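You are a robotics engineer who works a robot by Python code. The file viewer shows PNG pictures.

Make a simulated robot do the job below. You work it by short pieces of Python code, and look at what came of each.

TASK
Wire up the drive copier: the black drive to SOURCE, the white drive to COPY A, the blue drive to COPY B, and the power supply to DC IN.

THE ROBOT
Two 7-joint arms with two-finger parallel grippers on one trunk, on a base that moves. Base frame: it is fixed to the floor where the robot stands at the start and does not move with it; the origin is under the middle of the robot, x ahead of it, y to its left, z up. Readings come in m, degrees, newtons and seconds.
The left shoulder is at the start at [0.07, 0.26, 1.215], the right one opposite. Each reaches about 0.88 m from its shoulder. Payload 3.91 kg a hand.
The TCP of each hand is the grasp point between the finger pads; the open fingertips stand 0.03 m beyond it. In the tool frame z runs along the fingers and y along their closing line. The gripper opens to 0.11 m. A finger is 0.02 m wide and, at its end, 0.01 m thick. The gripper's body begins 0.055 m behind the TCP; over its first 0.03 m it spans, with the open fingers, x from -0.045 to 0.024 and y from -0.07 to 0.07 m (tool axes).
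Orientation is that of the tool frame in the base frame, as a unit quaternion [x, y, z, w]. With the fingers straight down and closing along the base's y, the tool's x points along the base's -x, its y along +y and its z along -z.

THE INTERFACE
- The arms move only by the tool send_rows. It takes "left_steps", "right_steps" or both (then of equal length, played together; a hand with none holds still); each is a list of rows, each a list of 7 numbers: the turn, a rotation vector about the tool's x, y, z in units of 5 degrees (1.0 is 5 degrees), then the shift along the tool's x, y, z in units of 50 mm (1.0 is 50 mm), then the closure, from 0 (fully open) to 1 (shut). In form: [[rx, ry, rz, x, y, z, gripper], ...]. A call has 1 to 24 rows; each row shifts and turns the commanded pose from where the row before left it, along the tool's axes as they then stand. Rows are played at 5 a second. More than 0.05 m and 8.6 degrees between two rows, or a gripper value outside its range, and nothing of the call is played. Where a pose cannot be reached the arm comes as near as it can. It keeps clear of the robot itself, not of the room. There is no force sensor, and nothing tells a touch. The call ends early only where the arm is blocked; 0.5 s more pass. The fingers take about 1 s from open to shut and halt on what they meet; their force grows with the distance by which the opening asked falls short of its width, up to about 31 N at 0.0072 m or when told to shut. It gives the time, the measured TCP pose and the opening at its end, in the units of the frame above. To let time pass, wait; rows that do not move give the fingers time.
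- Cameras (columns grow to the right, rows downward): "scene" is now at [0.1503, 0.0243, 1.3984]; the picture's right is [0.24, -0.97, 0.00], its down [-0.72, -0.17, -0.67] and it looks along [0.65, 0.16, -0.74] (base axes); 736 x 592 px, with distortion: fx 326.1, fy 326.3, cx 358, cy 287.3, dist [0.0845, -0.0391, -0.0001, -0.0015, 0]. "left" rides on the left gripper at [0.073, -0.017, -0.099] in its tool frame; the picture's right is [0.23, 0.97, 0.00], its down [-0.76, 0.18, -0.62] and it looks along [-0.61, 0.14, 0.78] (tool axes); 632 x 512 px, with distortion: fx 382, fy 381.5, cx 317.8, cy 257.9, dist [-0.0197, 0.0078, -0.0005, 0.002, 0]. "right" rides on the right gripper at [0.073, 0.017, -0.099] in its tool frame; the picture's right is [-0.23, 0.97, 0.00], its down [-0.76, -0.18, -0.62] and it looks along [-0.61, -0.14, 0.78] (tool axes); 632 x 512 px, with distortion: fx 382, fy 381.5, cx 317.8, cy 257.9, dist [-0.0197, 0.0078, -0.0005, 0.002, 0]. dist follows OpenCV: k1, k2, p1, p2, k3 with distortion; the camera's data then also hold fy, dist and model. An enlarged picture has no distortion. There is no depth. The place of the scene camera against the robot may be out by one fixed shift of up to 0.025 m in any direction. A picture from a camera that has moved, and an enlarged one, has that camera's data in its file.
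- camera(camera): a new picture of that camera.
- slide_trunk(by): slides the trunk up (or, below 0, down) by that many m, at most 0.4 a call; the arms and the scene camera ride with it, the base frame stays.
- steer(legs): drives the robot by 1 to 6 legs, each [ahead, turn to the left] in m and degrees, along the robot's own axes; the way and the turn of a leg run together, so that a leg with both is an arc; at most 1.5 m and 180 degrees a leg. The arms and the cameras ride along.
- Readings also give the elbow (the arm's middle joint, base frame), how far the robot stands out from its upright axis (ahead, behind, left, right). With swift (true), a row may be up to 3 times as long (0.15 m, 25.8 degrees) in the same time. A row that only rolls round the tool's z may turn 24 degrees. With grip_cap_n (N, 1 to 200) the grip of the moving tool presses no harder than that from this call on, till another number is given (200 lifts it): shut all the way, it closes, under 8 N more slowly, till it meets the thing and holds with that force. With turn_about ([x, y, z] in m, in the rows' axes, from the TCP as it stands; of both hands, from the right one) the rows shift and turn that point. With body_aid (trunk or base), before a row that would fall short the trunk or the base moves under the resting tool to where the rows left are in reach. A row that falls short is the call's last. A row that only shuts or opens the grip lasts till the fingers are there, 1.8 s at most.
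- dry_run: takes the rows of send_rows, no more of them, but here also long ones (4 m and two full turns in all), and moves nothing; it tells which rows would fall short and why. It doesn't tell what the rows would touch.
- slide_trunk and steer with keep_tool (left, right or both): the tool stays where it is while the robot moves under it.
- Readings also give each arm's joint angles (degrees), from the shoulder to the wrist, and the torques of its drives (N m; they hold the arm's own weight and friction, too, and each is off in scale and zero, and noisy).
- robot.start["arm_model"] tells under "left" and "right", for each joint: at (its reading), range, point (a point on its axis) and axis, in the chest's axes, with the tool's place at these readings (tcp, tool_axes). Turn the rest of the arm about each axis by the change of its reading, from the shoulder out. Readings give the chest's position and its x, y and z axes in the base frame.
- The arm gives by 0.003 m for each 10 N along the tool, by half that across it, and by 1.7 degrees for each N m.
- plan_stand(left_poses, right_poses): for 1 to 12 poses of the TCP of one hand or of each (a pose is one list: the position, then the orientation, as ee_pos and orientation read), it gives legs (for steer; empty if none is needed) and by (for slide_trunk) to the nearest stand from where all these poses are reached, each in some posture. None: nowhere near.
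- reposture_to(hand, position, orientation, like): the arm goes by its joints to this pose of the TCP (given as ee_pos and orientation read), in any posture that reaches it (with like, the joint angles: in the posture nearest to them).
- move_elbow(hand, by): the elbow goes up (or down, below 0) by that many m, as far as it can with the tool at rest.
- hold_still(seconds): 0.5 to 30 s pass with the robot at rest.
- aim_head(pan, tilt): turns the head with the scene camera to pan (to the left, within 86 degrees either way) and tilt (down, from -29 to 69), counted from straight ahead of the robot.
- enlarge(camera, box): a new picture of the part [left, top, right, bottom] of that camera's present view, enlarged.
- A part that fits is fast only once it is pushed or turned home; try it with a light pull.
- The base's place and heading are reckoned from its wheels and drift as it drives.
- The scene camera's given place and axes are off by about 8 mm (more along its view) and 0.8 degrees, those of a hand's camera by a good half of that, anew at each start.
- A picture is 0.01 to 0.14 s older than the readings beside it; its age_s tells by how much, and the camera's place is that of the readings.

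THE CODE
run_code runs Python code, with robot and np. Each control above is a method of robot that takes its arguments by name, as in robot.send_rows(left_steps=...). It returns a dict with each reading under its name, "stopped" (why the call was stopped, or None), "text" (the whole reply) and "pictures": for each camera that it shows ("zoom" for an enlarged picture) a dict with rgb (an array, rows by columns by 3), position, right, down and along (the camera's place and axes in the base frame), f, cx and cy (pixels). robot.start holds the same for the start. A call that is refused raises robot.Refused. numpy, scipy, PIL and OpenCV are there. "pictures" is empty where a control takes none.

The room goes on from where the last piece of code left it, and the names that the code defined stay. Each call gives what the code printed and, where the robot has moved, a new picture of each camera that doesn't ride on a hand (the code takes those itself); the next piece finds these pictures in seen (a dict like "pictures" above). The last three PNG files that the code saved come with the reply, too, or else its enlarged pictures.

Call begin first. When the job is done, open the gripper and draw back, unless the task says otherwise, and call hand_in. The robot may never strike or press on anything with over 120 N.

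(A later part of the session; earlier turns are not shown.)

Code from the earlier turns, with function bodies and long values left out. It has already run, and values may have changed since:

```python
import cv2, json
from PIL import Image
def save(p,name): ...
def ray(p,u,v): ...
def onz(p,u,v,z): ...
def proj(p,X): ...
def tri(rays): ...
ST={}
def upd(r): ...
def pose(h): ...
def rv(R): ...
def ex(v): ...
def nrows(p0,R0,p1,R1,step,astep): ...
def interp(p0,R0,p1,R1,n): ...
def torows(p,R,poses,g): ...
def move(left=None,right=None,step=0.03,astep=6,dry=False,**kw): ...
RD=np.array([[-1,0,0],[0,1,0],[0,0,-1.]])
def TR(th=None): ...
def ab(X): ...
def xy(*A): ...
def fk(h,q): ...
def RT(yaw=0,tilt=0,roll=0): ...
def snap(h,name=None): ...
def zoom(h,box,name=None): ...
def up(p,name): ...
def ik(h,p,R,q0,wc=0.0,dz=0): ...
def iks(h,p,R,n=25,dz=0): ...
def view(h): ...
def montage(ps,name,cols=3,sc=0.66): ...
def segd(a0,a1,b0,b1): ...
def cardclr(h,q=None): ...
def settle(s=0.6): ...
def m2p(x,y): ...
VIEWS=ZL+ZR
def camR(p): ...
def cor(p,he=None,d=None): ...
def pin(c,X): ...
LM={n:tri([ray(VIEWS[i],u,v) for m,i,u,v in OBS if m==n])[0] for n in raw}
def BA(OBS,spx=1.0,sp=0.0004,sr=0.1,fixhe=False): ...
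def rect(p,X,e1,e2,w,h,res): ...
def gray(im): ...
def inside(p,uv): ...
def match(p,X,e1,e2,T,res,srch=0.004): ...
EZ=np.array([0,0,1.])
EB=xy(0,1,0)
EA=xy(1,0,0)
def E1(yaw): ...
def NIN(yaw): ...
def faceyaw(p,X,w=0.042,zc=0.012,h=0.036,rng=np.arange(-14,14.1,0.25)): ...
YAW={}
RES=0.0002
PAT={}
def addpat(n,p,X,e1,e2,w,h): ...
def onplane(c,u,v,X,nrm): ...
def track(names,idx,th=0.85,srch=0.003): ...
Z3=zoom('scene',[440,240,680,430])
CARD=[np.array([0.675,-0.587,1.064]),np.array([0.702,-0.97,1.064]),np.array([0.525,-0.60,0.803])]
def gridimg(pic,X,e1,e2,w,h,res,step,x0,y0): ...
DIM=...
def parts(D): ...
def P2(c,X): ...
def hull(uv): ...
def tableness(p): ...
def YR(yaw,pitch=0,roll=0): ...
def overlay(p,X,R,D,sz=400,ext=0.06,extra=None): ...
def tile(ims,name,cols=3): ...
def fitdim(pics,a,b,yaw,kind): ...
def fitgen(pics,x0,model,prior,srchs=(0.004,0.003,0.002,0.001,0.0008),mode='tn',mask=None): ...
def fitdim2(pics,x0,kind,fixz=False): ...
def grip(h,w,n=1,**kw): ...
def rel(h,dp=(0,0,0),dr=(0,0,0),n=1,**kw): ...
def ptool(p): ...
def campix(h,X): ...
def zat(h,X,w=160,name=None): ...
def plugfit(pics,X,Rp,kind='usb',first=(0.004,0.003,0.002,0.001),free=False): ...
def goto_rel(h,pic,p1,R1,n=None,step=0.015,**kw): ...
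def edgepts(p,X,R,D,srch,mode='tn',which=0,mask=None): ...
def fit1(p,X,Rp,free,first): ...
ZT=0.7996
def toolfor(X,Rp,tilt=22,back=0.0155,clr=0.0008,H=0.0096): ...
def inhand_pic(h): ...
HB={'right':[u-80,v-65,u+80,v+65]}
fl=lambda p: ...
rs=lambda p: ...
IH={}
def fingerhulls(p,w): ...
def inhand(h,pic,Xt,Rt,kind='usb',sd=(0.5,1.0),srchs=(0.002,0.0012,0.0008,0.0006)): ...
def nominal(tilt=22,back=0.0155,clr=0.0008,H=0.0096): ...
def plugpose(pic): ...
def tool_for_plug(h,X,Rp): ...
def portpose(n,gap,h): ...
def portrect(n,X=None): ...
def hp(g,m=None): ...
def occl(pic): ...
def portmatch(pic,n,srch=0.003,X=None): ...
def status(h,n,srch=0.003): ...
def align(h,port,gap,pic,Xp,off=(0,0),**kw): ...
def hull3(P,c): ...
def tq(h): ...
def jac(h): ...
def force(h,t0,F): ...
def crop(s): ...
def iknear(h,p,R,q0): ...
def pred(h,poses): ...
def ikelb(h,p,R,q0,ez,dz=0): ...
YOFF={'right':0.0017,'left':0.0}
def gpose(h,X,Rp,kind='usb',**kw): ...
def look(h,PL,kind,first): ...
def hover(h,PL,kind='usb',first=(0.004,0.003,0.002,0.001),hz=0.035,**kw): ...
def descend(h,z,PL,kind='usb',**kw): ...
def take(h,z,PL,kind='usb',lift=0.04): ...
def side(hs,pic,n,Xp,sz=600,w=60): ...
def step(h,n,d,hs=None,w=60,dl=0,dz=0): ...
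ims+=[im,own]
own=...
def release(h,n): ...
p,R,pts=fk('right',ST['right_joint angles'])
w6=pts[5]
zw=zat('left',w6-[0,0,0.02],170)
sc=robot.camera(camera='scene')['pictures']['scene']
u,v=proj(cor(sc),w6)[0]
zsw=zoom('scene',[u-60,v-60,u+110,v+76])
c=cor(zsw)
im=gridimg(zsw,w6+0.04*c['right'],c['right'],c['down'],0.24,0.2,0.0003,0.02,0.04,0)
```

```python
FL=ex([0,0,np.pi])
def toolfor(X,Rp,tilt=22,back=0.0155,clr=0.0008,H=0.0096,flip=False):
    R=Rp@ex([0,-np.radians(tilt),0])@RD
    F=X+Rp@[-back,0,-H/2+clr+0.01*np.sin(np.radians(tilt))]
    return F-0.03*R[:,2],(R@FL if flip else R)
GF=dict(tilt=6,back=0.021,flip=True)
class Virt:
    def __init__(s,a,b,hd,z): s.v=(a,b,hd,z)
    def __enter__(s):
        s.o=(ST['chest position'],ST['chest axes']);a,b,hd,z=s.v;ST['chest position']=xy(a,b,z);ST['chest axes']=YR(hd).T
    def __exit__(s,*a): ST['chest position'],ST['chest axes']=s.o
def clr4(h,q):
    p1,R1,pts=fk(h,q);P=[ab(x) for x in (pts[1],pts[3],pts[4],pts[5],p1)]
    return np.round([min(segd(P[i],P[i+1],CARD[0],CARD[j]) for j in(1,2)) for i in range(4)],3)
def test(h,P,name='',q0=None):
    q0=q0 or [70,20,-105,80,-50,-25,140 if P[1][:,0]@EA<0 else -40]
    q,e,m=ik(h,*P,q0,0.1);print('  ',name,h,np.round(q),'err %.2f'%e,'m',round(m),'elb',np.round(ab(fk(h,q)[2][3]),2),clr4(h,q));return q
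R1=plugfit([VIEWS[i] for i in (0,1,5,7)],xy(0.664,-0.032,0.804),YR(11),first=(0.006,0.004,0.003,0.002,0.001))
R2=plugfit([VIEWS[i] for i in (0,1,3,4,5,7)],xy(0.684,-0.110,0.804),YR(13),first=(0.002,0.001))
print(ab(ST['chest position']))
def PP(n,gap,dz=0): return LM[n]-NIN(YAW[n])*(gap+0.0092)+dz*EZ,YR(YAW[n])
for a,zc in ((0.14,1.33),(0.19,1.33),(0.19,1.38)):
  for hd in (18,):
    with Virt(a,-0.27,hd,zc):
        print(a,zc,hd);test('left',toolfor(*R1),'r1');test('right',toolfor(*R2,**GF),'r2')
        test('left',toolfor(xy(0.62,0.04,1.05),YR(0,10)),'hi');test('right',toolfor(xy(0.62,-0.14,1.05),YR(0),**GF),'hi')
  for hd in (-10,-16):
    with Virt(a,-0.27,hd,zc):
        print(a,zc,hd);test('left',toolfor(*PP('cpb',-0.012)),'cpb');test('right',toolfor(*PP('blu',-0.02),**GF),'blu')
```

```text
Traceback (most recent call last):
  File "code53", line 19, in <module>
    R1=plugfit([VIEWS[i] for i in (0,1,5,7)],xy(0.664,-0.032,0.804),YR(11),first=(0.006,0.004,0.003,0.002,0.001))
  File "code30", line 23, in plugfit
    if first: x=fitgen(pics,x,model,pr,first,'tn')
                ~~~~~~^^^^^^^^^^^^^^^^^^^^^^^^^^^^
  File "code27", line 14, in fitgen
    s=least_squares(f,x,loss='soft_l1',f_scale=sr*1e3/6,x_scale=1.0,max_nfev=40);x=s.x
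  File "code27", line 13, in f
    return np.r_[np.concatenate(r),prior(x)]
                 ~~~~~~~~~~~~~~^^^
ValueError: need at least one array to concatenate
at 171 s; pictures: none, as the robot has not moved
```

```python
def guess(p,sh,rear,H=0.009):
    c=cor(p);A=onz(c,*sh,ZT+H);B=onz(c,*rear,ZT+H);d=ab(A-B);A[2]=ZT+H/2;y=np.degrees(np.arctan2(d[1],d[0]));print('guess',ab(A),y);return A,YR(y)
R1=guess(VIEWS[0],(391,129),(395,55))
R1=plugfit([VIEWS[i] for i in (0,1,7)],*R1)
R2=plugfit([VIEWS[i] for i in (0,1,3,4,5,7)],xy(0.684,-0.110,0.804),YR(13),first=(0.002,0.001))
print(ab(ST['chest position']))
def PP(n,gap,dz=0): return LM[n]-NIN(YAW[n])*(gap+0.0092)+dz*EZ,YR(YAW[n])
for a,zc in ((0.14,1.33),(0.19,1.33),(0.19,1.38)):
  for hd in (18,):
    with Virt(a,-0.27,hd,zc):
        print(a,zc,hd);test('left',toolfor(*R1),'r1');test('right',toolfor(*R2,**GF),'r2')
        test('left',toolfor(xy(0.62,0.04,1.05),YR(0,10)),'hi');test('right',toolfor(xy(0.62,-0.14,1.05),YR(0),**GF),'hi')
  for hd in (-10,-16):
    with Virt(a,-0.27,hd,zc):
        print(a,zc,hd);test('left',toolfor(*PP('cpb',-0.012)),'cpb');test('right',toolfor(*PP('blu',-0.02),**GF),'blu')
```

```text
guess [ 0.6639 -0.0216  0.8041] 13.352688101952772
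n [54, 52, 54] med|r| mm 0.436
n [66, 65, 67] med|r| mm 0.101
plug [664.0912 -21.7801  12.9335  -0.0001  -0.      -0.    ]
n [55, 53, 49, 55, 55, 50] med|r| mm 0.497
n [66, 65, 61, 67, 66, 62] med|r| mm 0.08
plug [ 684.3008 -109.8718   12.9102    0.0003    0.0001   -0.    ]
[ 0.1417 -0.2682  1.3872]
0.14 1.33 18
   r1 left [ 49.  14. -72.  78. -63. -55. 124.] err 0.00 m 21 elb [0.38 0.15 1.09] [0.782 0.606 0.551 0.551]
   r2 right [ 67.  -4. -99.  55. -67. -20. -28.] err 0.00 m 17 elb [ 0.6  -0.34  1.18] [0.285 0.285 0.46  0.469]
   hi left [ 107.   23. -114.  109.  -64.   -2.  157.] err 0.00 m 15 elb [0.42 0.22 1.42] [0.846 0.7   0.669 0.632]
   hi right [ 111.   -2. -117.  103.  -62.    9.   32.] err 0.00 m 21 elb [ 0.61 -0.35  1.45] [0.428 0.459 0.5   0.454]
0.14 1.33 -10
   cpb left [ 50.  -9. -50.  46. -42. -69.  96.] err 0.00 m 14 elb [ 0.53 -0.16  1.11] [0.453 0.26  0.189 0.189]
   blu right [  77.    1. -125.   26.  -55.   20.  -57.] err 0.00 m 22 elb [ 0.53 -0.58  1.23] [0.22  0.092 0.082 0.085]
0.14 1.33 -16
   cpb left [ 49.  -1. -48.  54. -54. -71. 110.] err 0.01 m 22 elb [ 0.56 -0.15  1.1 ] [0.451 0.258 0.189 0.189]
   blu right [  75.  -11. -147.   17.  -43.   38.  -45.] err 0.76 m 0 elb [ 0.49 -0.55  1.21] [0.234 0.076 0.065 0.075]
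0.19 1.33 18
   r1 left [ 49.  18. -77.  89. -69. -57. 137.] err 0.00 m 15 elb [0.42 0.17 1.09] [0.781 0.599 0.551 0.551]
   r2 right [  70.   -4. -108.   68.  -66.  -19.  -12.] err 0.00 m 18 elb [ 0.65 -0.34  1.19] [0.28  0.283 0.467 0.469]
   hi left [ 109.   26. -115.  121.  -64.   -5.  164.] err 0.00 m 8 elb [0.45 0.24 1.43] [0.814 0.7   0.669 0.632]
   hi right [ 112.   -5. -115.  111.  -62.    7.   42.] err 0.00 m 18 elb [ 0.65 -0.33  1.46] [0.412 0.471 0.5   0.454]
0.19 1.33 -10
   cpb left [ 40.  -8. -45.  62. -40. -81.  92.] err 0.00 m 15 elb [ 0.55 -0.14  1.06] [0.461 0.264 0.189 0.189]
   blu right [  76.   15. -105.   54.  -62.   -4.  -55.] err 0.00 m 22 elb [ 0.56 -0.67  1.23] [0.208 0.101 0.085 0.085]
0.19 1.33 -16
   cpb left [ 48.  -1. -52.  62. -71. -72. 131.] err 0.00 m 13 elb [ 0.6  -0.15  1.09] [0.444 0.249 0.189 0.189]
   blu right [  75.    3. -105.   38.  -63.    0.  -64.] err 0.00 m 21 elb [ 0.54 -0.63  1.22] [0.211 0.098 0.084 0.085]
0.19 1.38 18
   r1 left [ 38.  17. -69.  83. -51. -61. 112.] err 0.01 m 33 elb [0.38 0.15 1.1 ] [0.788 0.616 0.551 0.551]
   r2 right [ 58.  -4. -95.  56. -66. -30. -30.] err 0.00 m 18 elb [ 0.62 -0.34  1.18] [0.275 0.275 0.455 0.469]
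   hi left [ 101.   26. -115.  118.  -64.  -12.  162.] err 0.00 m 10 elb [0.46 0.24 1.43] [0.832 0.702 0.669 0.632]
   hi right [ 104.   -6. -117.  108.  -63.    1.   40.] err 0.00 m 17 elb [ 0.66 -0.32  1.46] [0.434 0.476 0.5   0.454]
0.19 1.38 -10
   cpb left [ 42.  -7. -54.  54. -32. -71.  92.] err 0.00 m 16 elb [ 0.55 -0.14  1.11] [0.464 0.261 0.189 0.189]
   blu right [ 68.  12. -97.  41. -61.  -8. -67.] err 0.00 m 23 elb [ 0.55 -0.64  1.23] [0.215 0.101 0.085 0.085]
0.19 1.38 -16
   cpb left [ 42.  -0. -53.  60. -45. -72. 107.] err 0.00 m 23 elb [ 0.58 -0.14  1.11] [0.462 0.26  0.189 0.189]
   blu right [  71.   -4. -123.   25.  -53.   15.  -60.] err 0.00 m 19 elb [ 0.54 -0.58  1.24] [0.226 0.097 0.083 0.085]
at 171 s; pictures: none, as the robot has not moved
```

```python
move(right=(xy(0.71,-0.40,0.97),RT(0,8)))
move(right=(xy(0.68,-0.35,1.05),RT(10,0)),left=(xy(0.66,0.02,1.03),RT(-20,5)))
print(ST['right_joint angles'],ST['left_joint angles'])
move(right=[(xy(0.66,-0.35,1.05),RT(95,0)),(xy(0.64,-0.35,1.05),RT(180,0))],astep=8)
print(ST['right_joint angles'])
r=upd(robot.steer(legs=[[0.055,0],[0,18.4]]));print(r['text'])
```

```text
right at [ 0.7906 -0.1978  0.9708] err mm [-0.1302 -0.7067  0.8   ] deg 0.67 w 0.035
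left at [0.6298 0.1936 1.0309] err mm [-1.1918 -0.9489  0.9   ] deg 0.5 w 0.11
right at [ 0.7488 -0.1564  1.0481] err mm [ 0.2705  0.4552 -1.9   ] deg 0.36 w 0.035
[88.1, 8.3, -105.5, 81.6, -73.9, 0.8, 153.3] [87.9, 40.6, -109.5, 102.1, -65.9, -9.6, 130.5]
right at [ 0.7115 -0.1673  1.0514] err mm [1.5343 0.1775 1.4   ] deg 0.63 w 0.035
[100.5, 4.4, -127.2, 96.4, -52.9, 6.5, -0.3]
time_s: 183.8
left_ee_pos: [0.5263, 0.321, 1.0302]
left_orientation: [-0.126, 0.991, 0.008, 0.045]
left_width: 0.11
left_joint angles: [87.5, 40.3, -109.5, 101.7, -65.9, -9.7, 130.8]
left_joint torques: [19.66, -1.05, 7.3, -1.57, 0.33, 0.18, -0.1]
left_elbow: [0.303, 0.4038, 1.381]
right_ee_pos: [0.7186, 0.0047, 1.0503]
right_orientation: [0.955, 0.295, 0.001, 0.0]
right_width: 0.035
right_joint angles: [100.4, 4.4, -127.1, 96.3, -53.0, 6.5, 0.0]
right_joint torques: [23.73, 0.53, 8.68, -2.19, 0.16, -0.14, -0.27]
right_elbow: [0.7773, -0.179, 1.4538]
trunk travel left (down, up): [-0.914, 0.026]
robot x, y, heading: [0.259, -0.2073, 33.8]
stands out: [0.602, 0.284, 0.56, 0.335]
chest position: [0.2596, -0.2067, 1.4026]
chest axes: [[0.8322, 0.5545, -0.0006], [-0.5545, 0.8322, 0.0004], [0.0007, 0.0, 1.0]]
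head pan, tilt: [-0.1, 50.0]
at 184 s; pictures: scene
```

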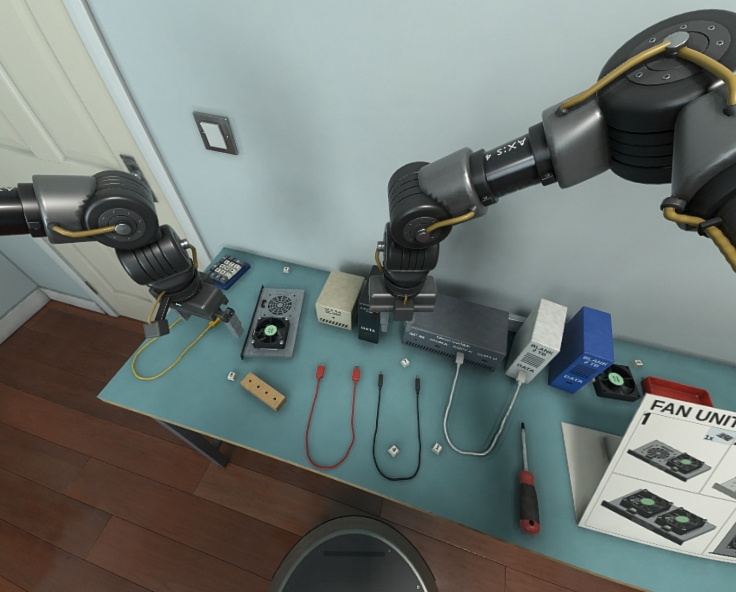

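```python
grip('right',0.04)
p,R=gpose('right',*R2,**GF)
move(right=[(p-0.025*EA+0.2*EZ,R),(p-0.02*EA+0.05*EZ,R)]);settle();print(ST['right_joint angles'])
P=snap('right');save(P,'r.png')
z,R2,o=look('right',R2,'usb',(0.006,0.005,0.004,0.003,0.002,0.001));tile([o],'m.png',1)
```

```text
right width 0.0401
right at [0.6452 0.0604 0.8815] err mm [-2.3713 -0.1326  0.2188] deg 0.1 w 0.0401
[75.1, -8.4, -124.7, 73.7, -55.0, -11.7, 0.3]
n [46] med|r| mm 0.365
n [46] med|r| mm 0.245
plug [ 682.7444 -111.776    13.0315    0.        0.       -0.0001]
at 188 s; pictures: scene, r.png, m.png
```

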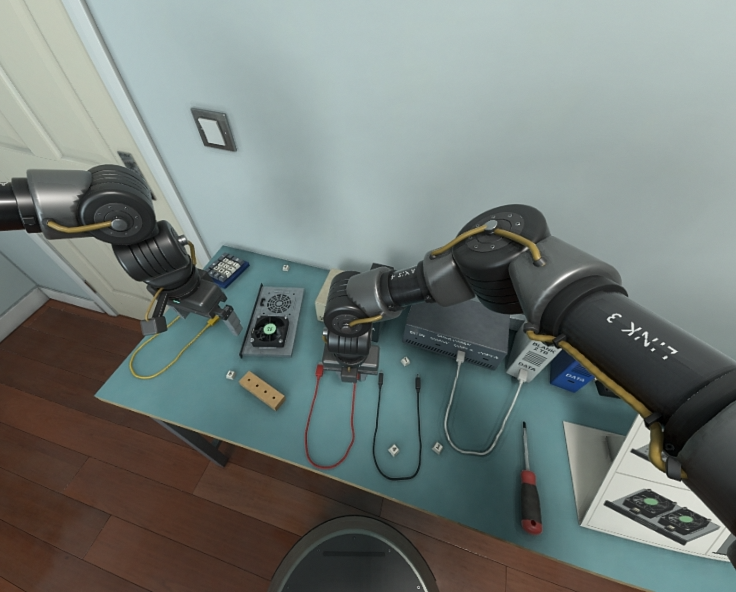

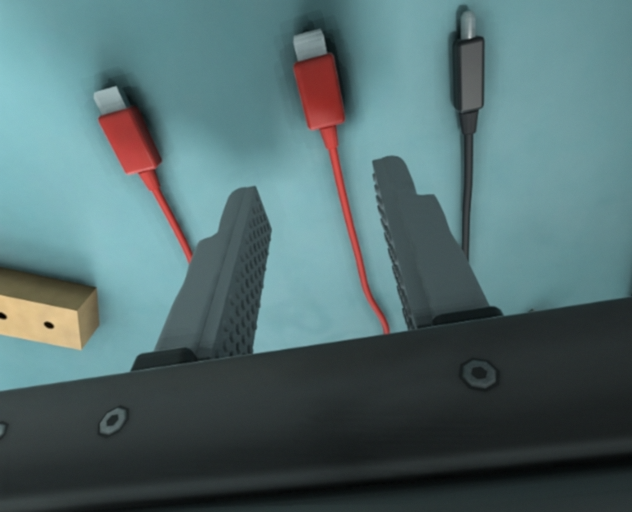

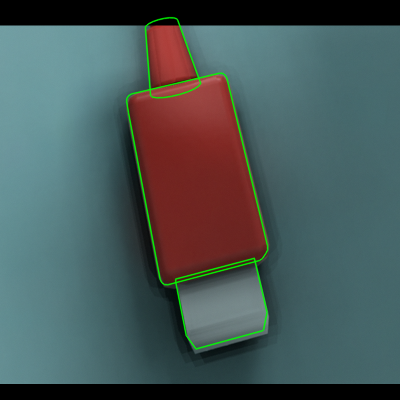

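```python
p,R=gpose('right',*R2,**GF);goto_rel('right',z,p+0.03*EZ,R);settle()
z,R2,o=look('right',R2,'usb',(0.002,0.001))
t0=tq('right')
z,R2,os_=descend('right',z,R2,**GF);print(force('right',t0,TR()))
tile([o]+os_,'m.png',3)
P=snap('left');up(P,'l.png')
```

```text
n [46] med|r| mm 0.208
n [46] med|r| mm 0.021
plug [ 681.908  -110.6295   13.2571   -0.       -0.       -0.    ]
n [45] med|r| mm 0.15
n [45] med|r| mm 0.021
plug [ 683.2666 -112.2132   12.8637    0.        0.       -0.    ]
n [44] med|r| mm 0.102
n [44] med|r| mm 0.085
plug [ 682.3992 -111.7264   13.2584    0.        0.       -0.    ]
off [ 0.731   0.5806 -0.0819] [-0.2307 -0.2424 -0.2345]
[-0.211   0.1084 -0.5691]
at 192 s; pictures: scene, m.png, l.png
```

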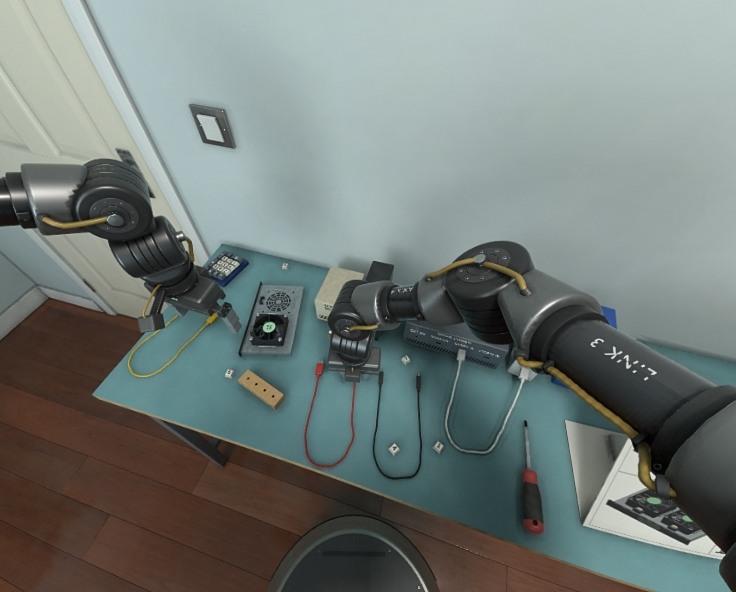

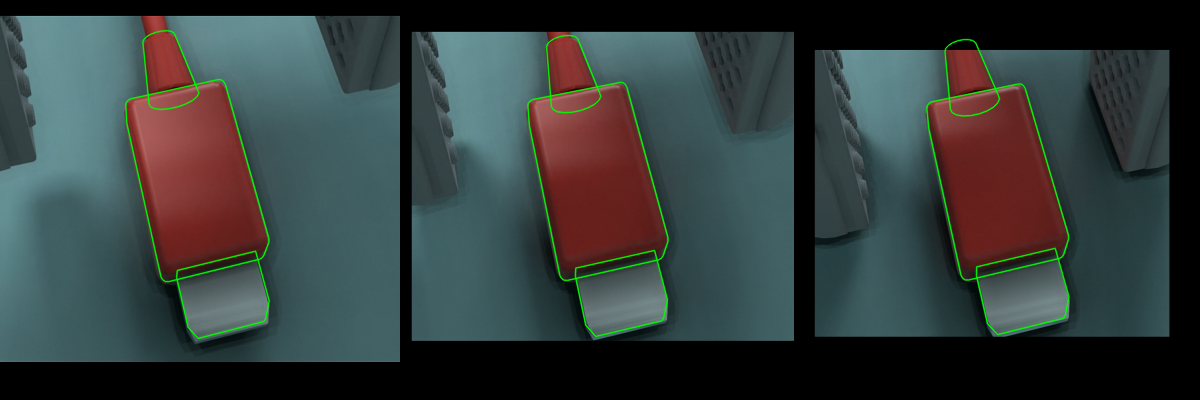

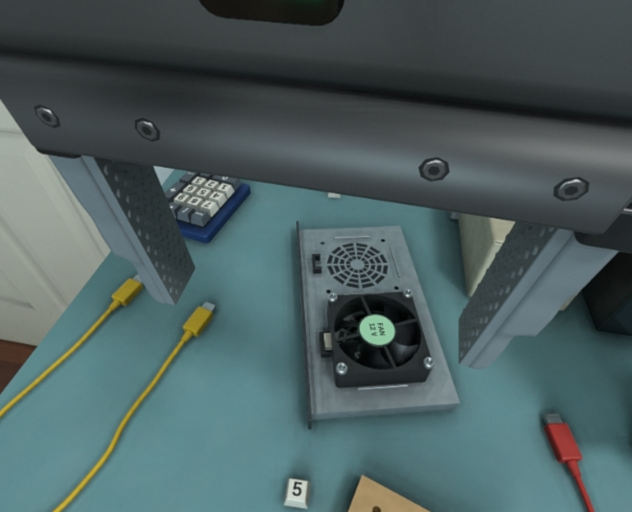

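```python
DIM['usb']['l']=0.0095
def take(h,z,PL,kind='usb',lift=0.04):
    o,R=ptool(z);Xt=R.T@(PL[0]-o);Rt=R.T@PL[1]
    y=np.array([0,np.sign(Rt[1,1]),0.]);x=Rt[:,0].copy();x[1]=0;x/=np.linalg.norm(x);Rt=np.stack([x,y,np.cross(x,y)],1);Xt[1]=YOFF[h]
    grip(h,DIM[kind]['W']+0.006);grip(h,0.0);settle(0.5)
    u,v=campix(h,PL[0]-0.006*PL[1][:,0]);HB[h]=[u-80,v-65,u+80,v+65]
    g0=inhand_pic(h);rel(h,EZ*0.015,n=3);rel(h,EZ*(lift-0.015),n=3);settle();g1=inhand_pic(h)
    return g0,g1,inhand(h,g1,Xt,Rt,kind)
sq=lambda o:cv2.resize(np.ascontiguousarray(o),(632,512))
g0,g1,o=take('right',z,R2);print(IH['right'])
tile([crop(g0),crop(g1),sq(o)],'m.png',2)
move(right=tool_for_plug('right',xy(0.675,-0.195,0.89),YR(-3)),step=0.015)
```

```text
right width 0.0226
right width 0.0161
n [29] med|r| mm 0.03
in hand shift [ 0.7876 -0.3221  1.0994 -0.0908  0.0759 -0.0045]
(array([0.0213, 0.002 , 0.0281]), array([[ 0.9942, -0.0001,  0.1076],
       [ 0.0001, -1.    , -0.0016],
       [ 0.1076,  0.0016, -0.9942]]), 'usb')
right at [ 0.6792 -0.0138  0.9164] err mm [ 0.7471 -1.781   0.717 ] deg 0.27 w 0.0161
at 199 s; pictures: scene, m.png
```

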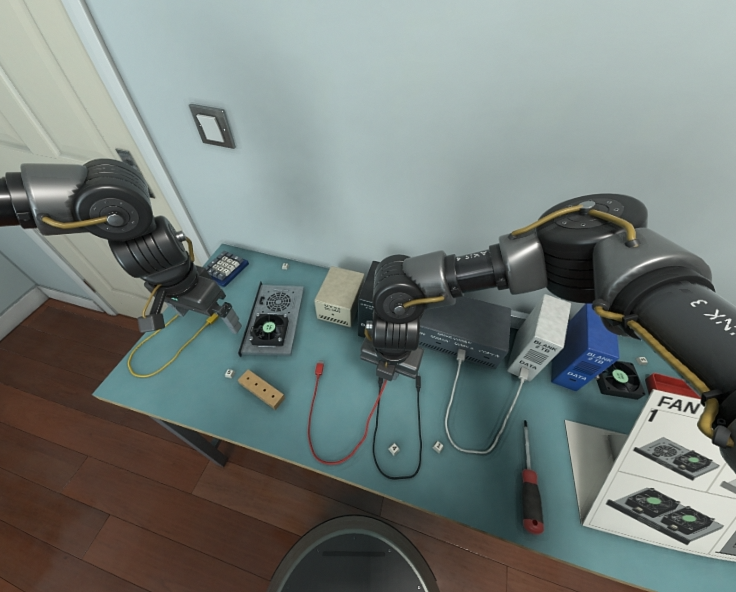

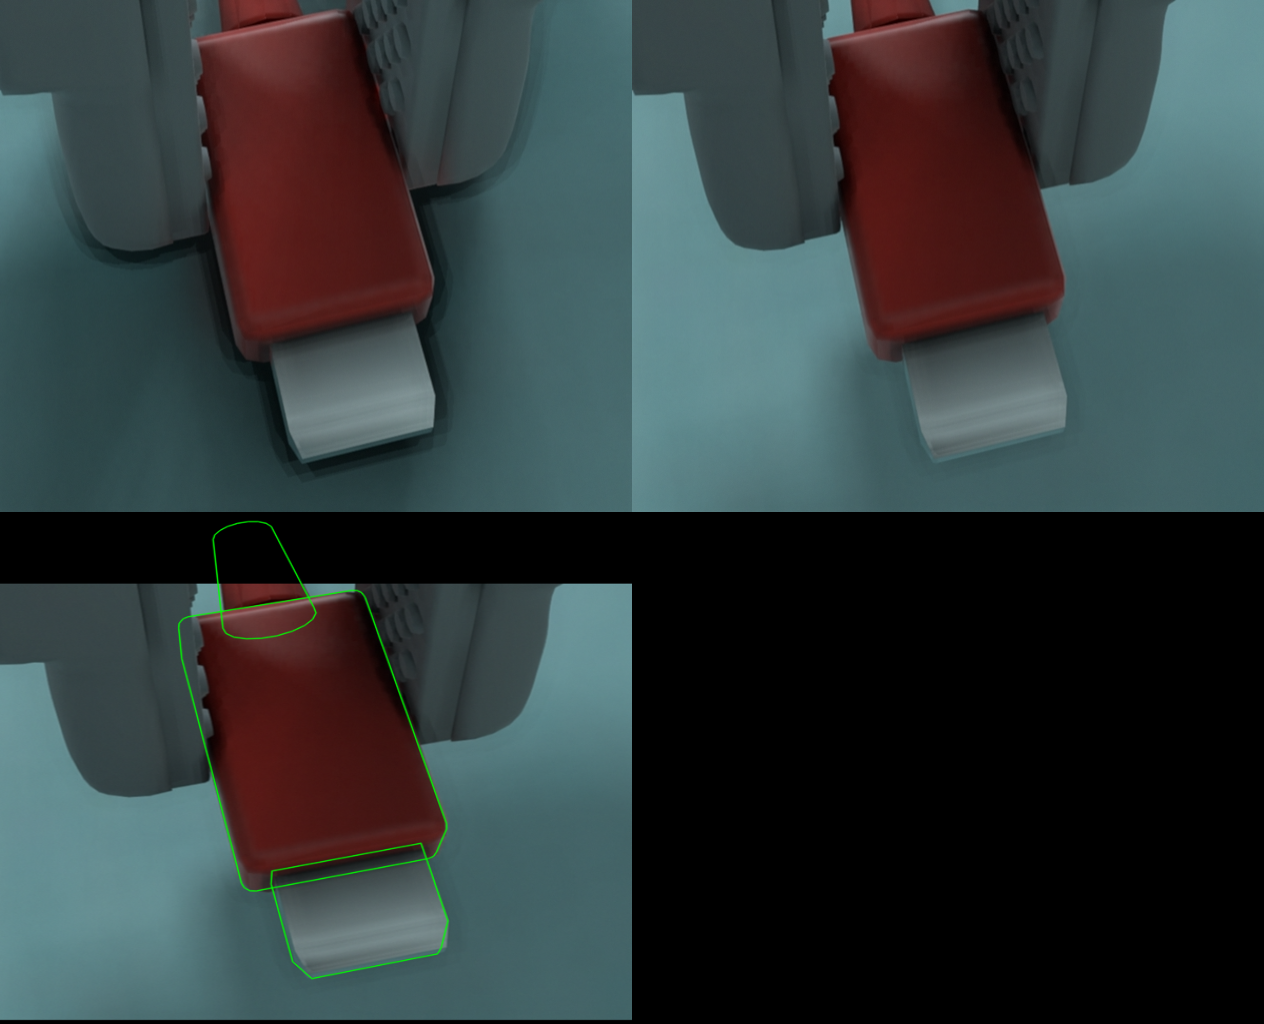

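```python
grip('left',0.04)
R1=(R1[0]+xy(-0.0015,-0.0015,0),R1[1])
p,R=gpose('left',*R1);move(left=(p+0.10*EZ+0.03*EB,RT(5,12)))
z,R1,o=hover('left',R1,first=(0.006,0.005,0.004,0.003,0.002,0.001))
tile([o],'m.png',1);P=snap('left');up(P,'l.png')
```

```text
left width 0.0397
left at [0.6138 0.1702 0.9334] err mm [0.3184 0.4562 1.4385] deg 0.25 w 0.0397
left at [0.6218 0.1413 0.8667] err mm [ 0.3517  0.4791 -0.2615] deg 0.6 w 0.0397
[66.3, 12.7, -112.0, 88.8, -52.4, -42.8, 154.3] [0.782 0.549 0.549]
n [45] med|r| mm 0.212
n [57] med|r| mm 0.119
plug [663.5202 -20.1378  11.6658   0.0001   0.      -0.    ]
at 204 s; pictures: scene, m.png, l.png
```

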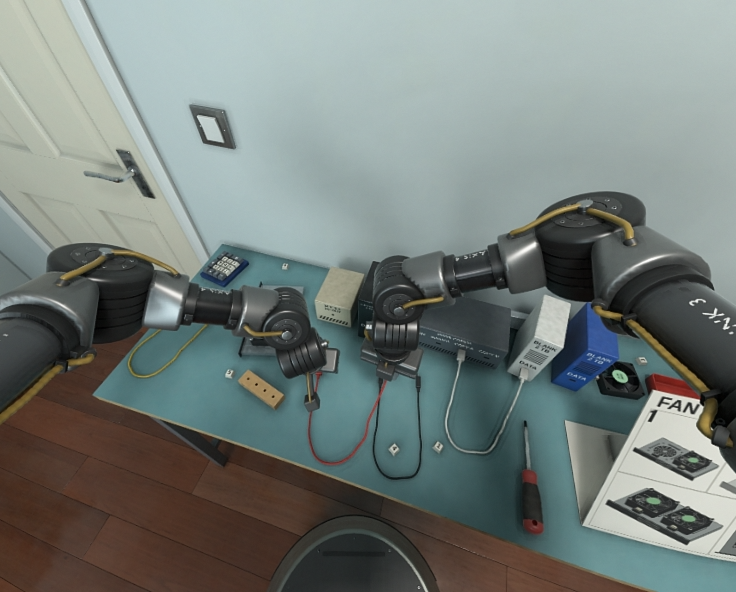

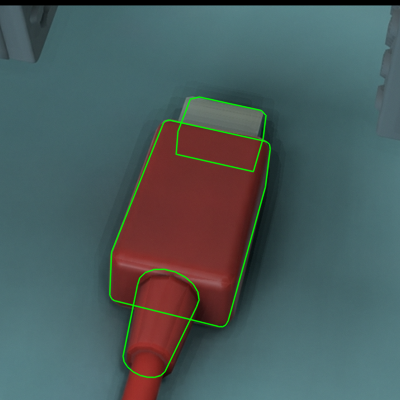

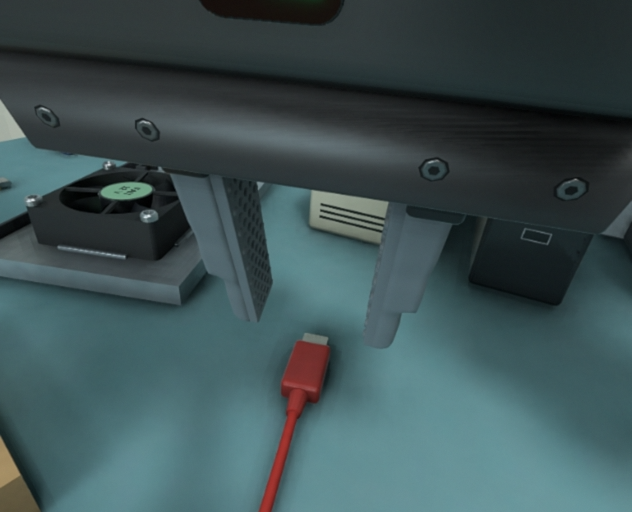

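```python
_parts=parts
def parts(D):
    b,t,r=_parts(D)
    if D['w']>0.008: t=np.array([[x,y*D['w']/2,z*(D['h']/2-c)] for x,c in((0,0),(D['l']-0.002,0),(D['l'],0.0011)) for y in(-1,1) for z in(-1,1)])
    return b,t,r
t0=tq('left');z,R1,os_=descend('left',z,R1);print(force('left',t0,TR()))
g0,g1,o=take('left',z,R1);print(IH['left'])
tile([crop(g0),crop(g1),sq(o)],'m.png',2)
```

```text
n [42] med|r| mm 0.15
n [54] med|r| mm 0.094
plug [662.3401 -19.0668  12.0411   0.0001  -0.      -0.    ]
n [42] med|r| mm 0.141
n [54] med|r| mm 0.145
plug [663.5203 -18.6618  11.8781   0.0001  -0.      -0.    ]
off [-0.7979 -0.0966  0.6   ] [0.0165 0.3793 0.3767]
[ 1.131  -0.192  -2.9119]
left width 0.0224
left width 0.0163
n [41] med|r| mm 0.105
in hand shift [-0.8025  2.0936  0.4612 -0.0114 -0.1196 -0.1284]
(array([-0.0146,  0.0021,  0.0356]), array([[-0.9301, -0.002 , -0.3673],
       [-0.0022,  1.    ,  0.0002],
       [ 0.3673,  0.001 , -0.9301]]), 'usb')
at 212 s; pictures: scene, m.png
```

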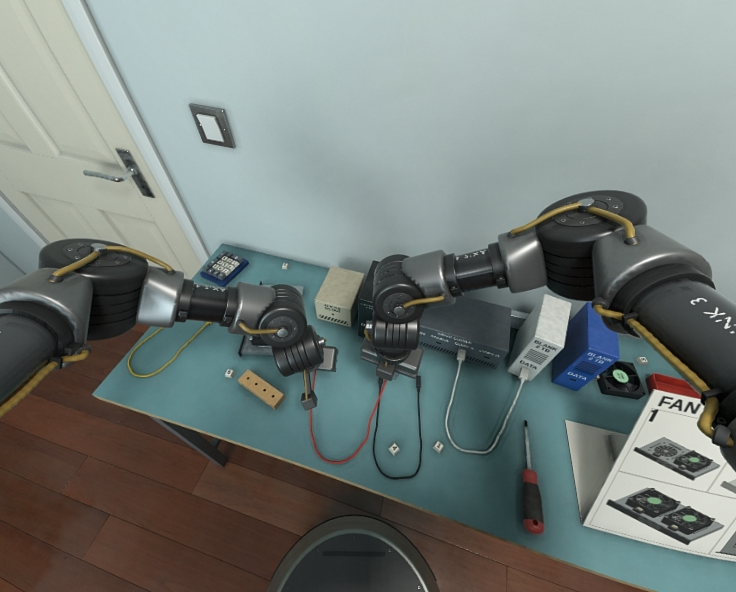

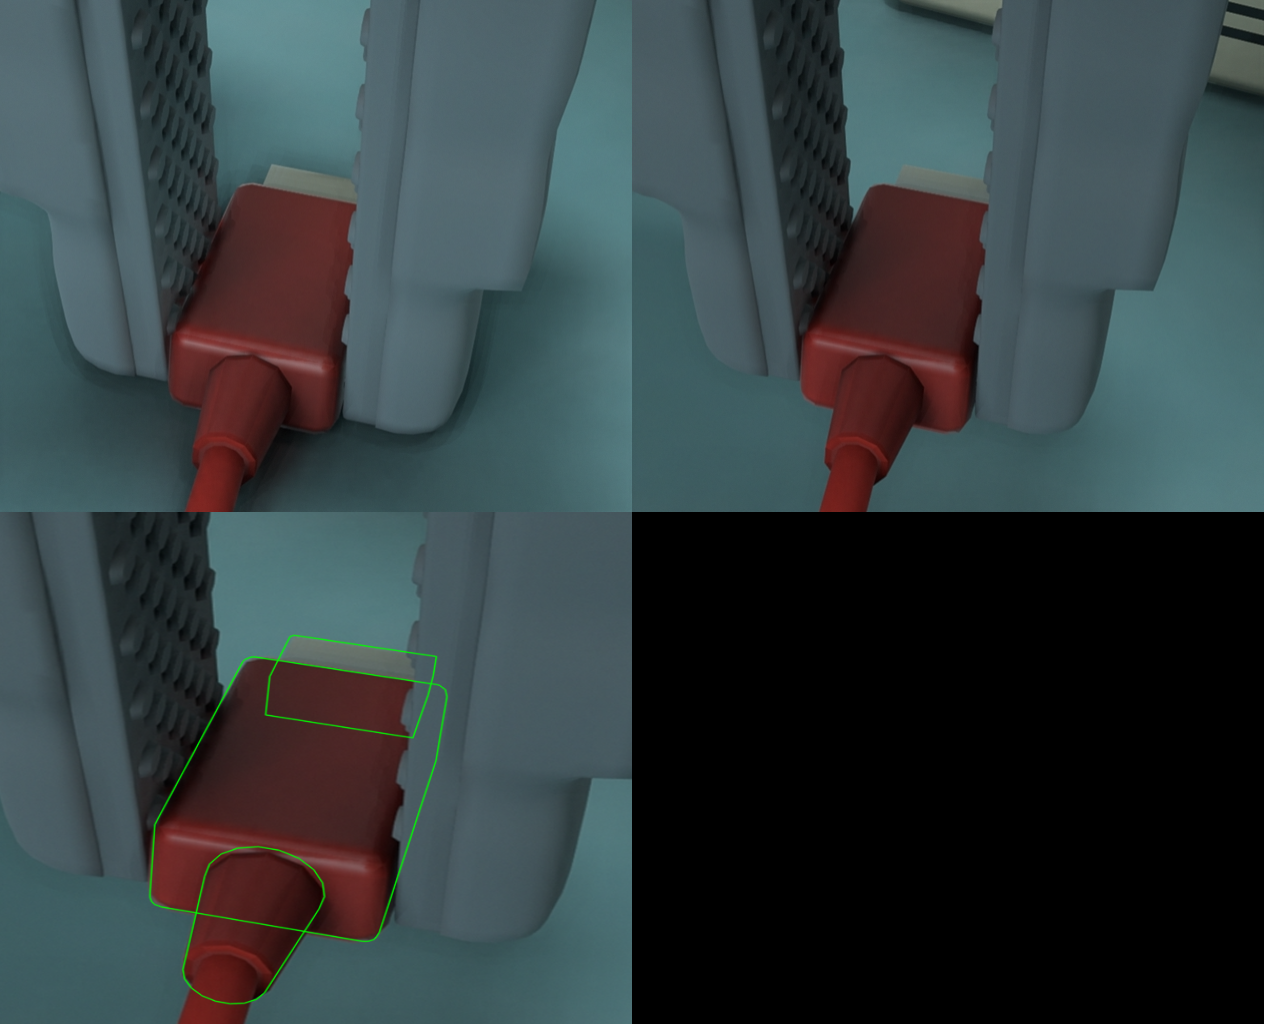

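```python
YOFF['left']=0.0021
def TP(h,a,b,z,yaw=0,pitch=0): return tool_for_plug(h,xy(a,b,z),YR(yaw,pitch))
Lw=[TP('left',0.665,-0.015,0.90,3,3),TP('left',0.65,-0.01,0.98,0,10),TP('left',0.65,-0.01,1.06,-5,14)]
Rw=[TP('right',0.665,-0.195,0.91,0,0),TP('right',0.65,-0.195,0.98,0,0),TP('right',0.65,-0.195,1.06,0,0)]
r=move(left=Lw,right=Rw,step=0.02,dry=True)
if 'every row is in reach' in r['text']:
    move(left=Lw,right=Rw,step=0.02);settle(1.0);print(ST['left_joint angles'],ST['right_joint angles'])
```

```text
every row is in reach
left at [0.6078 0.1589 1.0927] err mm [-3.0587  1.5124 -0.6835] deg 0.19 w 0.0163
right at [ 0.6538 -0.0216  1.083 ] err mm [-0.7548 -1.6855 -2.683 ] deg 0.37 w 0.0161
[96.0, 18.1, -105.7, 109.0, -72.1, -6.0, 156.8] [101.3, 4.9, -113.8, 115.2, -68.0, -4.0, 36.3]
at 217 s; pictures: scene
```

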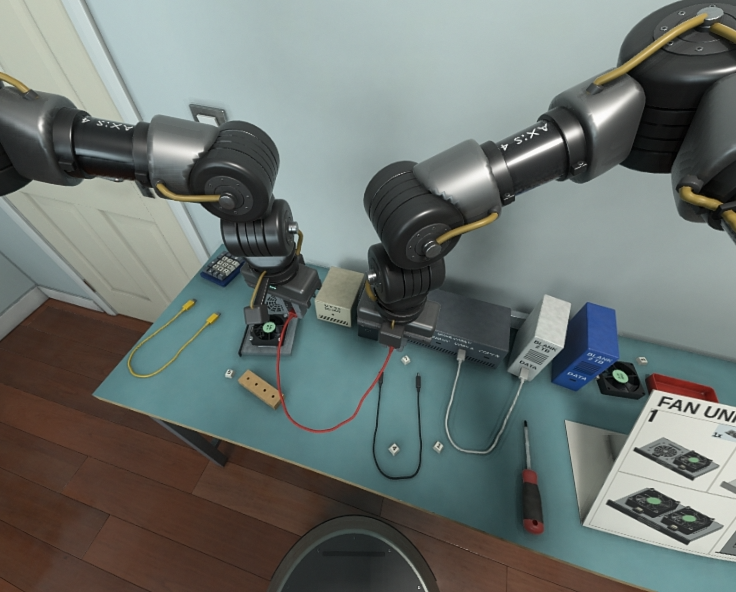

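```python
r=upd(robot.steer(legs=[[0,-29.3]]));settle(1.0)
print(ST['robot x, y, heading'],ab(pose('left')[0]),ab(pose('right')[0]),ab(ST['chest position']))
P=snap('left');up(P,'l.png')
```

```text
[0.261, -0.2066, 4.2] [ 0.7005 -0.2563  1.0928] [ 0.6041 -0.4158  1.0855] [ 0.1948 -0.2676  1.3884]
at 220 s; pictures: scene, l.png
```

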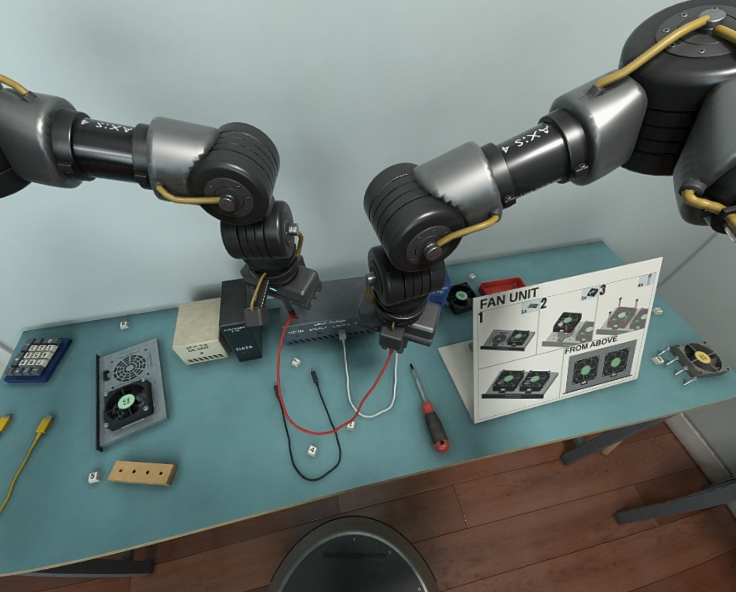

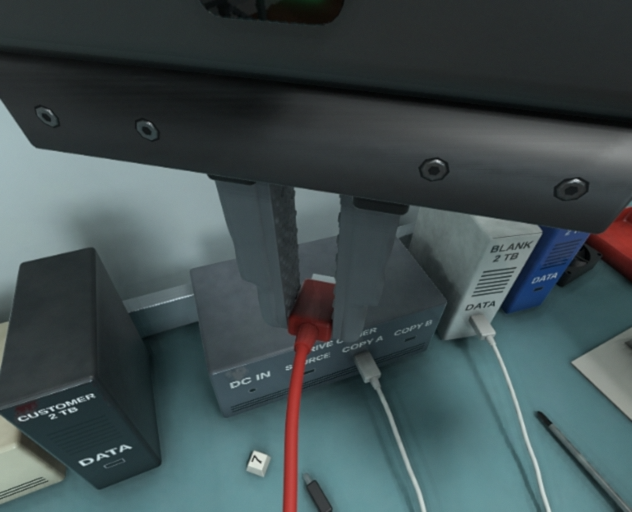

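```python
def seen_lm(pic,names,srch=0.007,th=0.8):
    out=[];M=occl(pic) if pic['hand'] in IH else None
    for n in names:
        e1,e2,T=PAT[n];X,sc=match(pic,LM[n],e1,e2,T,RES,srch)
        if sc>th:
            c=cor(pic);uv=pin(c,X)[0];Y=onz(c,*uv,LM[n][2]);out.append((n,pic,uv));print('  ',n,'%.2f'%sc,'shift at same z',np.round(ab(Y-LM[n])*1e3,1))
    return out
COP=[n for n in PAT if n[:3] in('dci','src','cpa','cpb','cp_')];BLU=[n for n in PAT if n[:3]=='blu'];BLK=[n for n in PAT if n[:3]=='blk'];PSU=[n for n in PAT if n[:3]=='dco']
za=zat('left',LM['cpb'],130);zb=zat('left',LM['blu'],100);zc=zat('left',LM['dci'],130);zd=zat('left',LM['blk'],130)
ob=seen_lm(za,COP)+seen_lm(zb,BLU)+seen_lm(zc,COP)+seen_lm(zd,BLK)
tile([crop(za),crop(zb)],'m.png',2)
```

```text
cpa_t1 0.98 shift at same z [ 1.2 -1.   0. ]
   cpa_t2 0.98 shift at same z [ 1.2 -1.   0. ]
   cpb 0.90 shift at same z [ 1.1 -1.1  0. ]
   cpb_t0 0.98 shift at same z [ 1.2 -1.   0. ]
   cpb_t1 0.98 shift at same z [ 1.1 -1.   0. ]
   cpb_t2 0.99 shift at same z [ 1.1 -1.1  0. ]
   cpb_l 0.98 shift at same z [ 1. -1.  0.]
   blu 0.88 shift at same z [ 0.9 -0.9  0. ]
   blu_t0 0.96 shift at same z [1.2 0.3 0. ]
   blu_t1 0.96 shift at same z [1.2 0.2 0. ]
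   blu_t2 0.96 shift at same z [1.2 0.2 0. ]
   dci 0.88 shift at same z [ 1.5 -1.1  0. ]
   dci_t0 0.97 shift at same z [ 1.5 -1.1  0. ]
   dci_t1 0.98 shift at same z [ 1.5 -1.1  0. ]
   dci_t2 0.98 shift at same z [ 1.4 -1.1  0. ]
   src_t1 0.80 shift at same z [ 1.4 -1.   0. ]
   dci_l 0.98 shift at same z [ 1.6 -1.1  0. ]
   blk 0.95 shift at same z [ 2.  -0.8  0. ]
   blk_t0 0.98 shift at same z [ 2.1 -0.8  0. ]
   blk_t1 0.97 shift at same z [ 2.  -0.8  0. ]
   blk_t2 0.98 shift at same z [ 2.  -0.8  0. ]
at 220 s; pictures: m.png
```

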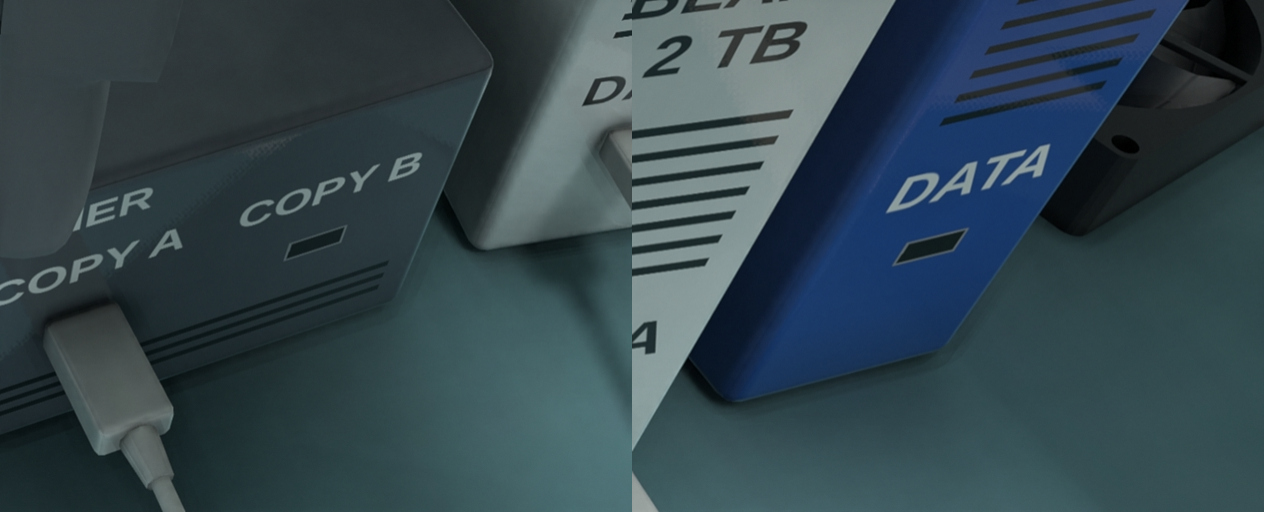

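```python
for n in COP+BLU+BLK+PSU: LM[n]=LM[n]+xy(0.001,-0.001,0)
def boxd(P,lo,hi): return np.linalg.norm(np.maximum(0,np.maximum(np.array(lo)-P,P-np.array(hi))),axis=1)
def handdist(h,p,R,W):
    P=(W-p)@R;s=0.017 if h=='right' else -0.017
    d={'fing':boxd(P,[-0.012,-0.03,-0.045],[0.012,0.03,0.03]),'body':boxd(P,[-0.028,-0.058,-0.10],[0.024,0.058,-0.045]),'motor':boxd(P,[-0.047,-0.03,-0.097],[-0.028,0.03,-0.055]),
       'flange':np.hypot(np.maximum(0,np.hypot(P[:,0],P[:,1])-0.035),np.maximum(0,np.abs(P[:,2]+0.13)-0.03)),'j6':np.linalg.norm(P-[0,0,-0.19],axis=1)-0.047,'cam':boxd(P,[0.062,s-0.018,-0.132],[0.102,s+0.018,-0.096])}
    k=min(d,key=lambda k:d[k].min());return k,round(float(d[k].min())*1e3)
u_=np.linspace(0,1,60)
CW=np.array([xy(CARD[0]+(CARD[2]-CARD[0])*s+(CARD[1]-CARD[0])*t) for s in u_ for t in u_[:30]])
def drivepts(X,yaw,w=0.054,d=0.12,top=0.966):
    F=YR(yaw);o=np.array([X[0],X[1],0])
    return np.array([o+F@[0,y,0]+z*EZ for y in np.linspace(-w/2,w/2,12) for z in np.linspace(0.8,top,40)]+[o+F@[x,y,0]+top*EZ for y in np.linspace(-w/2,w/2,12) for x in np.linspace(0,d,30)])
LM['wht']=LM['wht']+0.0098*NIN(-10.5)
DW=np.vstack([drivepts(LM['blu'],YAW['blu']),drivepts(LM['wht'],-10.5),drivepts(LM['blk'],1.5)])
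def chk(h,ws,n=4):
    cur=pose(h)
    for w in ws:
        ps=interp(*cur,*w,n);print(h,np.round(ab(w[0]),3),'card',min((handdist(h,*q,CW) for q in ps),key=lambda x:x[1]),'drives',min((handdist(h,*q,DW) for q in ps),key=lambda x:x[1]));cur=w
Lw=[TP('left',0.73,-0.29,1.05,-10,12),TP('left',0.73,-0.355,1.03,-5,10),TP('left',0.745,-0.385,0.92,-2,3),TP('left',0.755,-0.402,0.865,-1.5,0)]
Rw=[TP('right',0.75,-0.46,1.06,-8),TP('right',0.772,-0.53,1.04,-5),TP('right',0.775,-0.56,0.92,-5),TP('right',0.779,-0.584,0.885,-5)]
chk('left',Lw);chk('right',Rw);chk('right',Rw[-1:]+[tool_for_plug('right',*portpose('blu',0.004,'right')),tool_for_plug('right',*portpose('blu',-0.0095,'right'))])
r=move(left=Lw,right=Rw,step=0.025,dry=True)
```

```text
left [ 0.71  -0.289  1.083] card ('body', 251) drives ('fing', 146)
left [ 0.708 -0.355  1.062] card ('body', 180) drives ('fing', 123)
left [ 0.72  -0.386  0.949] card ('body', 145) drives ('fing', 69)
left [ 0.728 -0.403  0.893] card ('body', 135) drives ('motor', 50)
right [ 0.726 -0.455  1.086] card ('body', 102) drives ('fing', 104)
right [ 0.748 -0.526  1.066] card ('body', 56) drives ('fing', 74)
right [ 0.751 -0.556  0.946] card ('motor', 21) drives ('fing', 16)
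right [ 0.755 -0.58   0.911] card ('j6', 23) drives ('body', 6)
right [ 0.755 -0.58   0.911] card ('body', 1) drives ('body', 10)
right [ 0.757 -0.582  0.872] card ('j6', 15) drives ('cam', 8)
right [ 0.77  -0.583  0.872] card ('j6', 18) drives ('body', 5)
left hand would fall short: row 5, 6, 7, 8, 9, 10 (row 5: joint 5, 7 at its end (1 is at the shoulder); short by 0.004 m and 3.0 degrees; the last pose is in reach with the trunk moved by -0.45 m; with body_aid the robot looks for a place from which the rows are in reach)
at 220 s; pictures: scene
```

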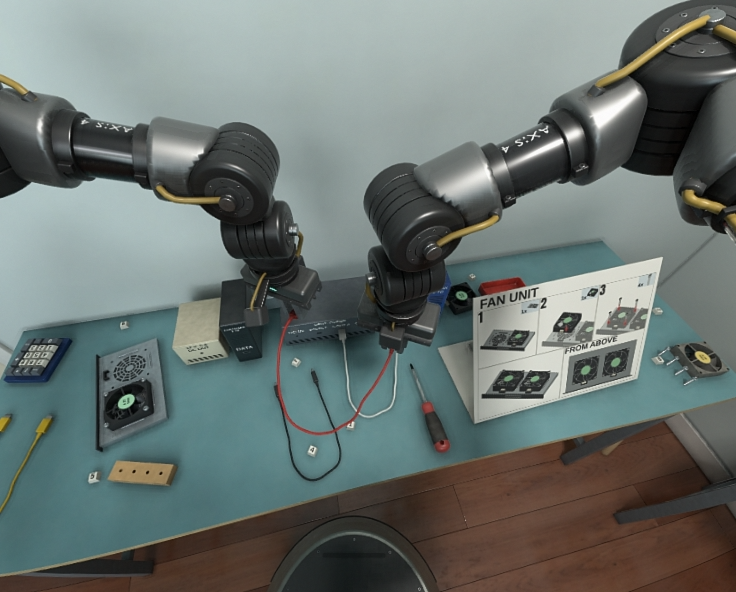

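```python
Lw=[TP('left',0.73,-0.29,1.05,-24,14),TP('left',0.735,-0.355,1.01,-20,14),TP('left',0.745,-0.385,0.92,-6,6),TP('left',0.755,-0.402,0.865,-1.5,0)]
r=move(left=Lw,right=Rw,step=0.025,dry=True)
if 'every row is in reach' in r['text']:
    move(left=Lw[:2],right=Rw[:2],step=0.02);settle(1.0);print(ST['left_joint angles'],ST['right_joint angles'],clr4('right',ST['right_joint angles']))
    zb2=zat('left',LM['blu'],100);ob+=seen_lm(zb2,BLU);P=snap('left');up(P,'l.png')
```

```text
every row is in reach
left at [ 0.7836 -0.149   1.0434] err mm [-0.0077 -1.3147  0.0165] deg 0.12 w 0.0163
right at [ 0.8625 -0.3094  1.0633] err mm [ 1.668  -1.0108 -2.383 ] deg 0.11 w 0.0161
[89.1, 2.2, -106.2, 86.4, -72.0, -7.3, 165.6] [99.9, 12.8, -123.3, 84.3, -57.3, 6.8, -23.7] [0.39  0.277 0.208 0.096]
   blu 0.83 shift at same z [-1.   0.3  0. ]
   blu_t0 0.94 shift at same z [-0.7  1.6  0. ]
   blu_t1 0.94 shift at same z [-0.7  1.6  0. ]
   blu_t2 0.94 shift at same z [-0.7  1.7  0. ]
at 224 s; pictures: scene, l.png
```

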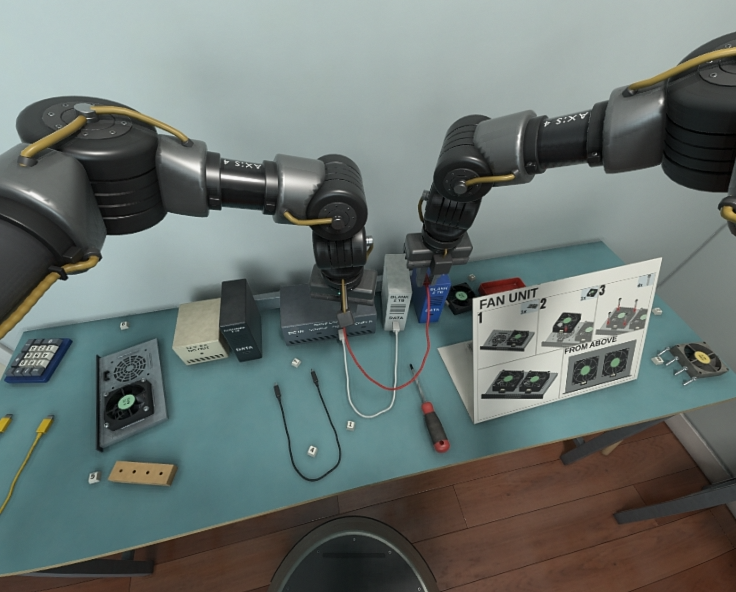

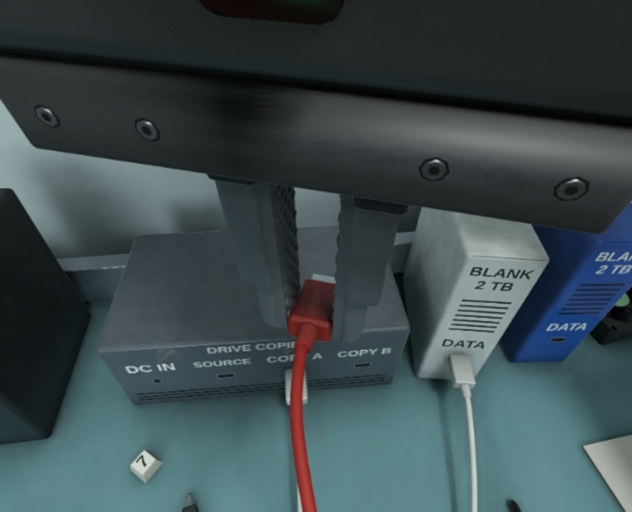

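```python
zc2=zoom('scene',[430,250,550,346]);c=cor(zc2);print(pin(c,xy(CARD[0])),ab(c['position']),ab(cor(Z3)['position']),pin(c,LM['blu']))
```

```text
[[261.7875 291.4947]] [ 0.3374 -0.2983  1.5558] [ 0.2866 -0.27    1.5035] [[ 12.775  390.2354]]
at 224 s; pictures: 445_zoom.png
```

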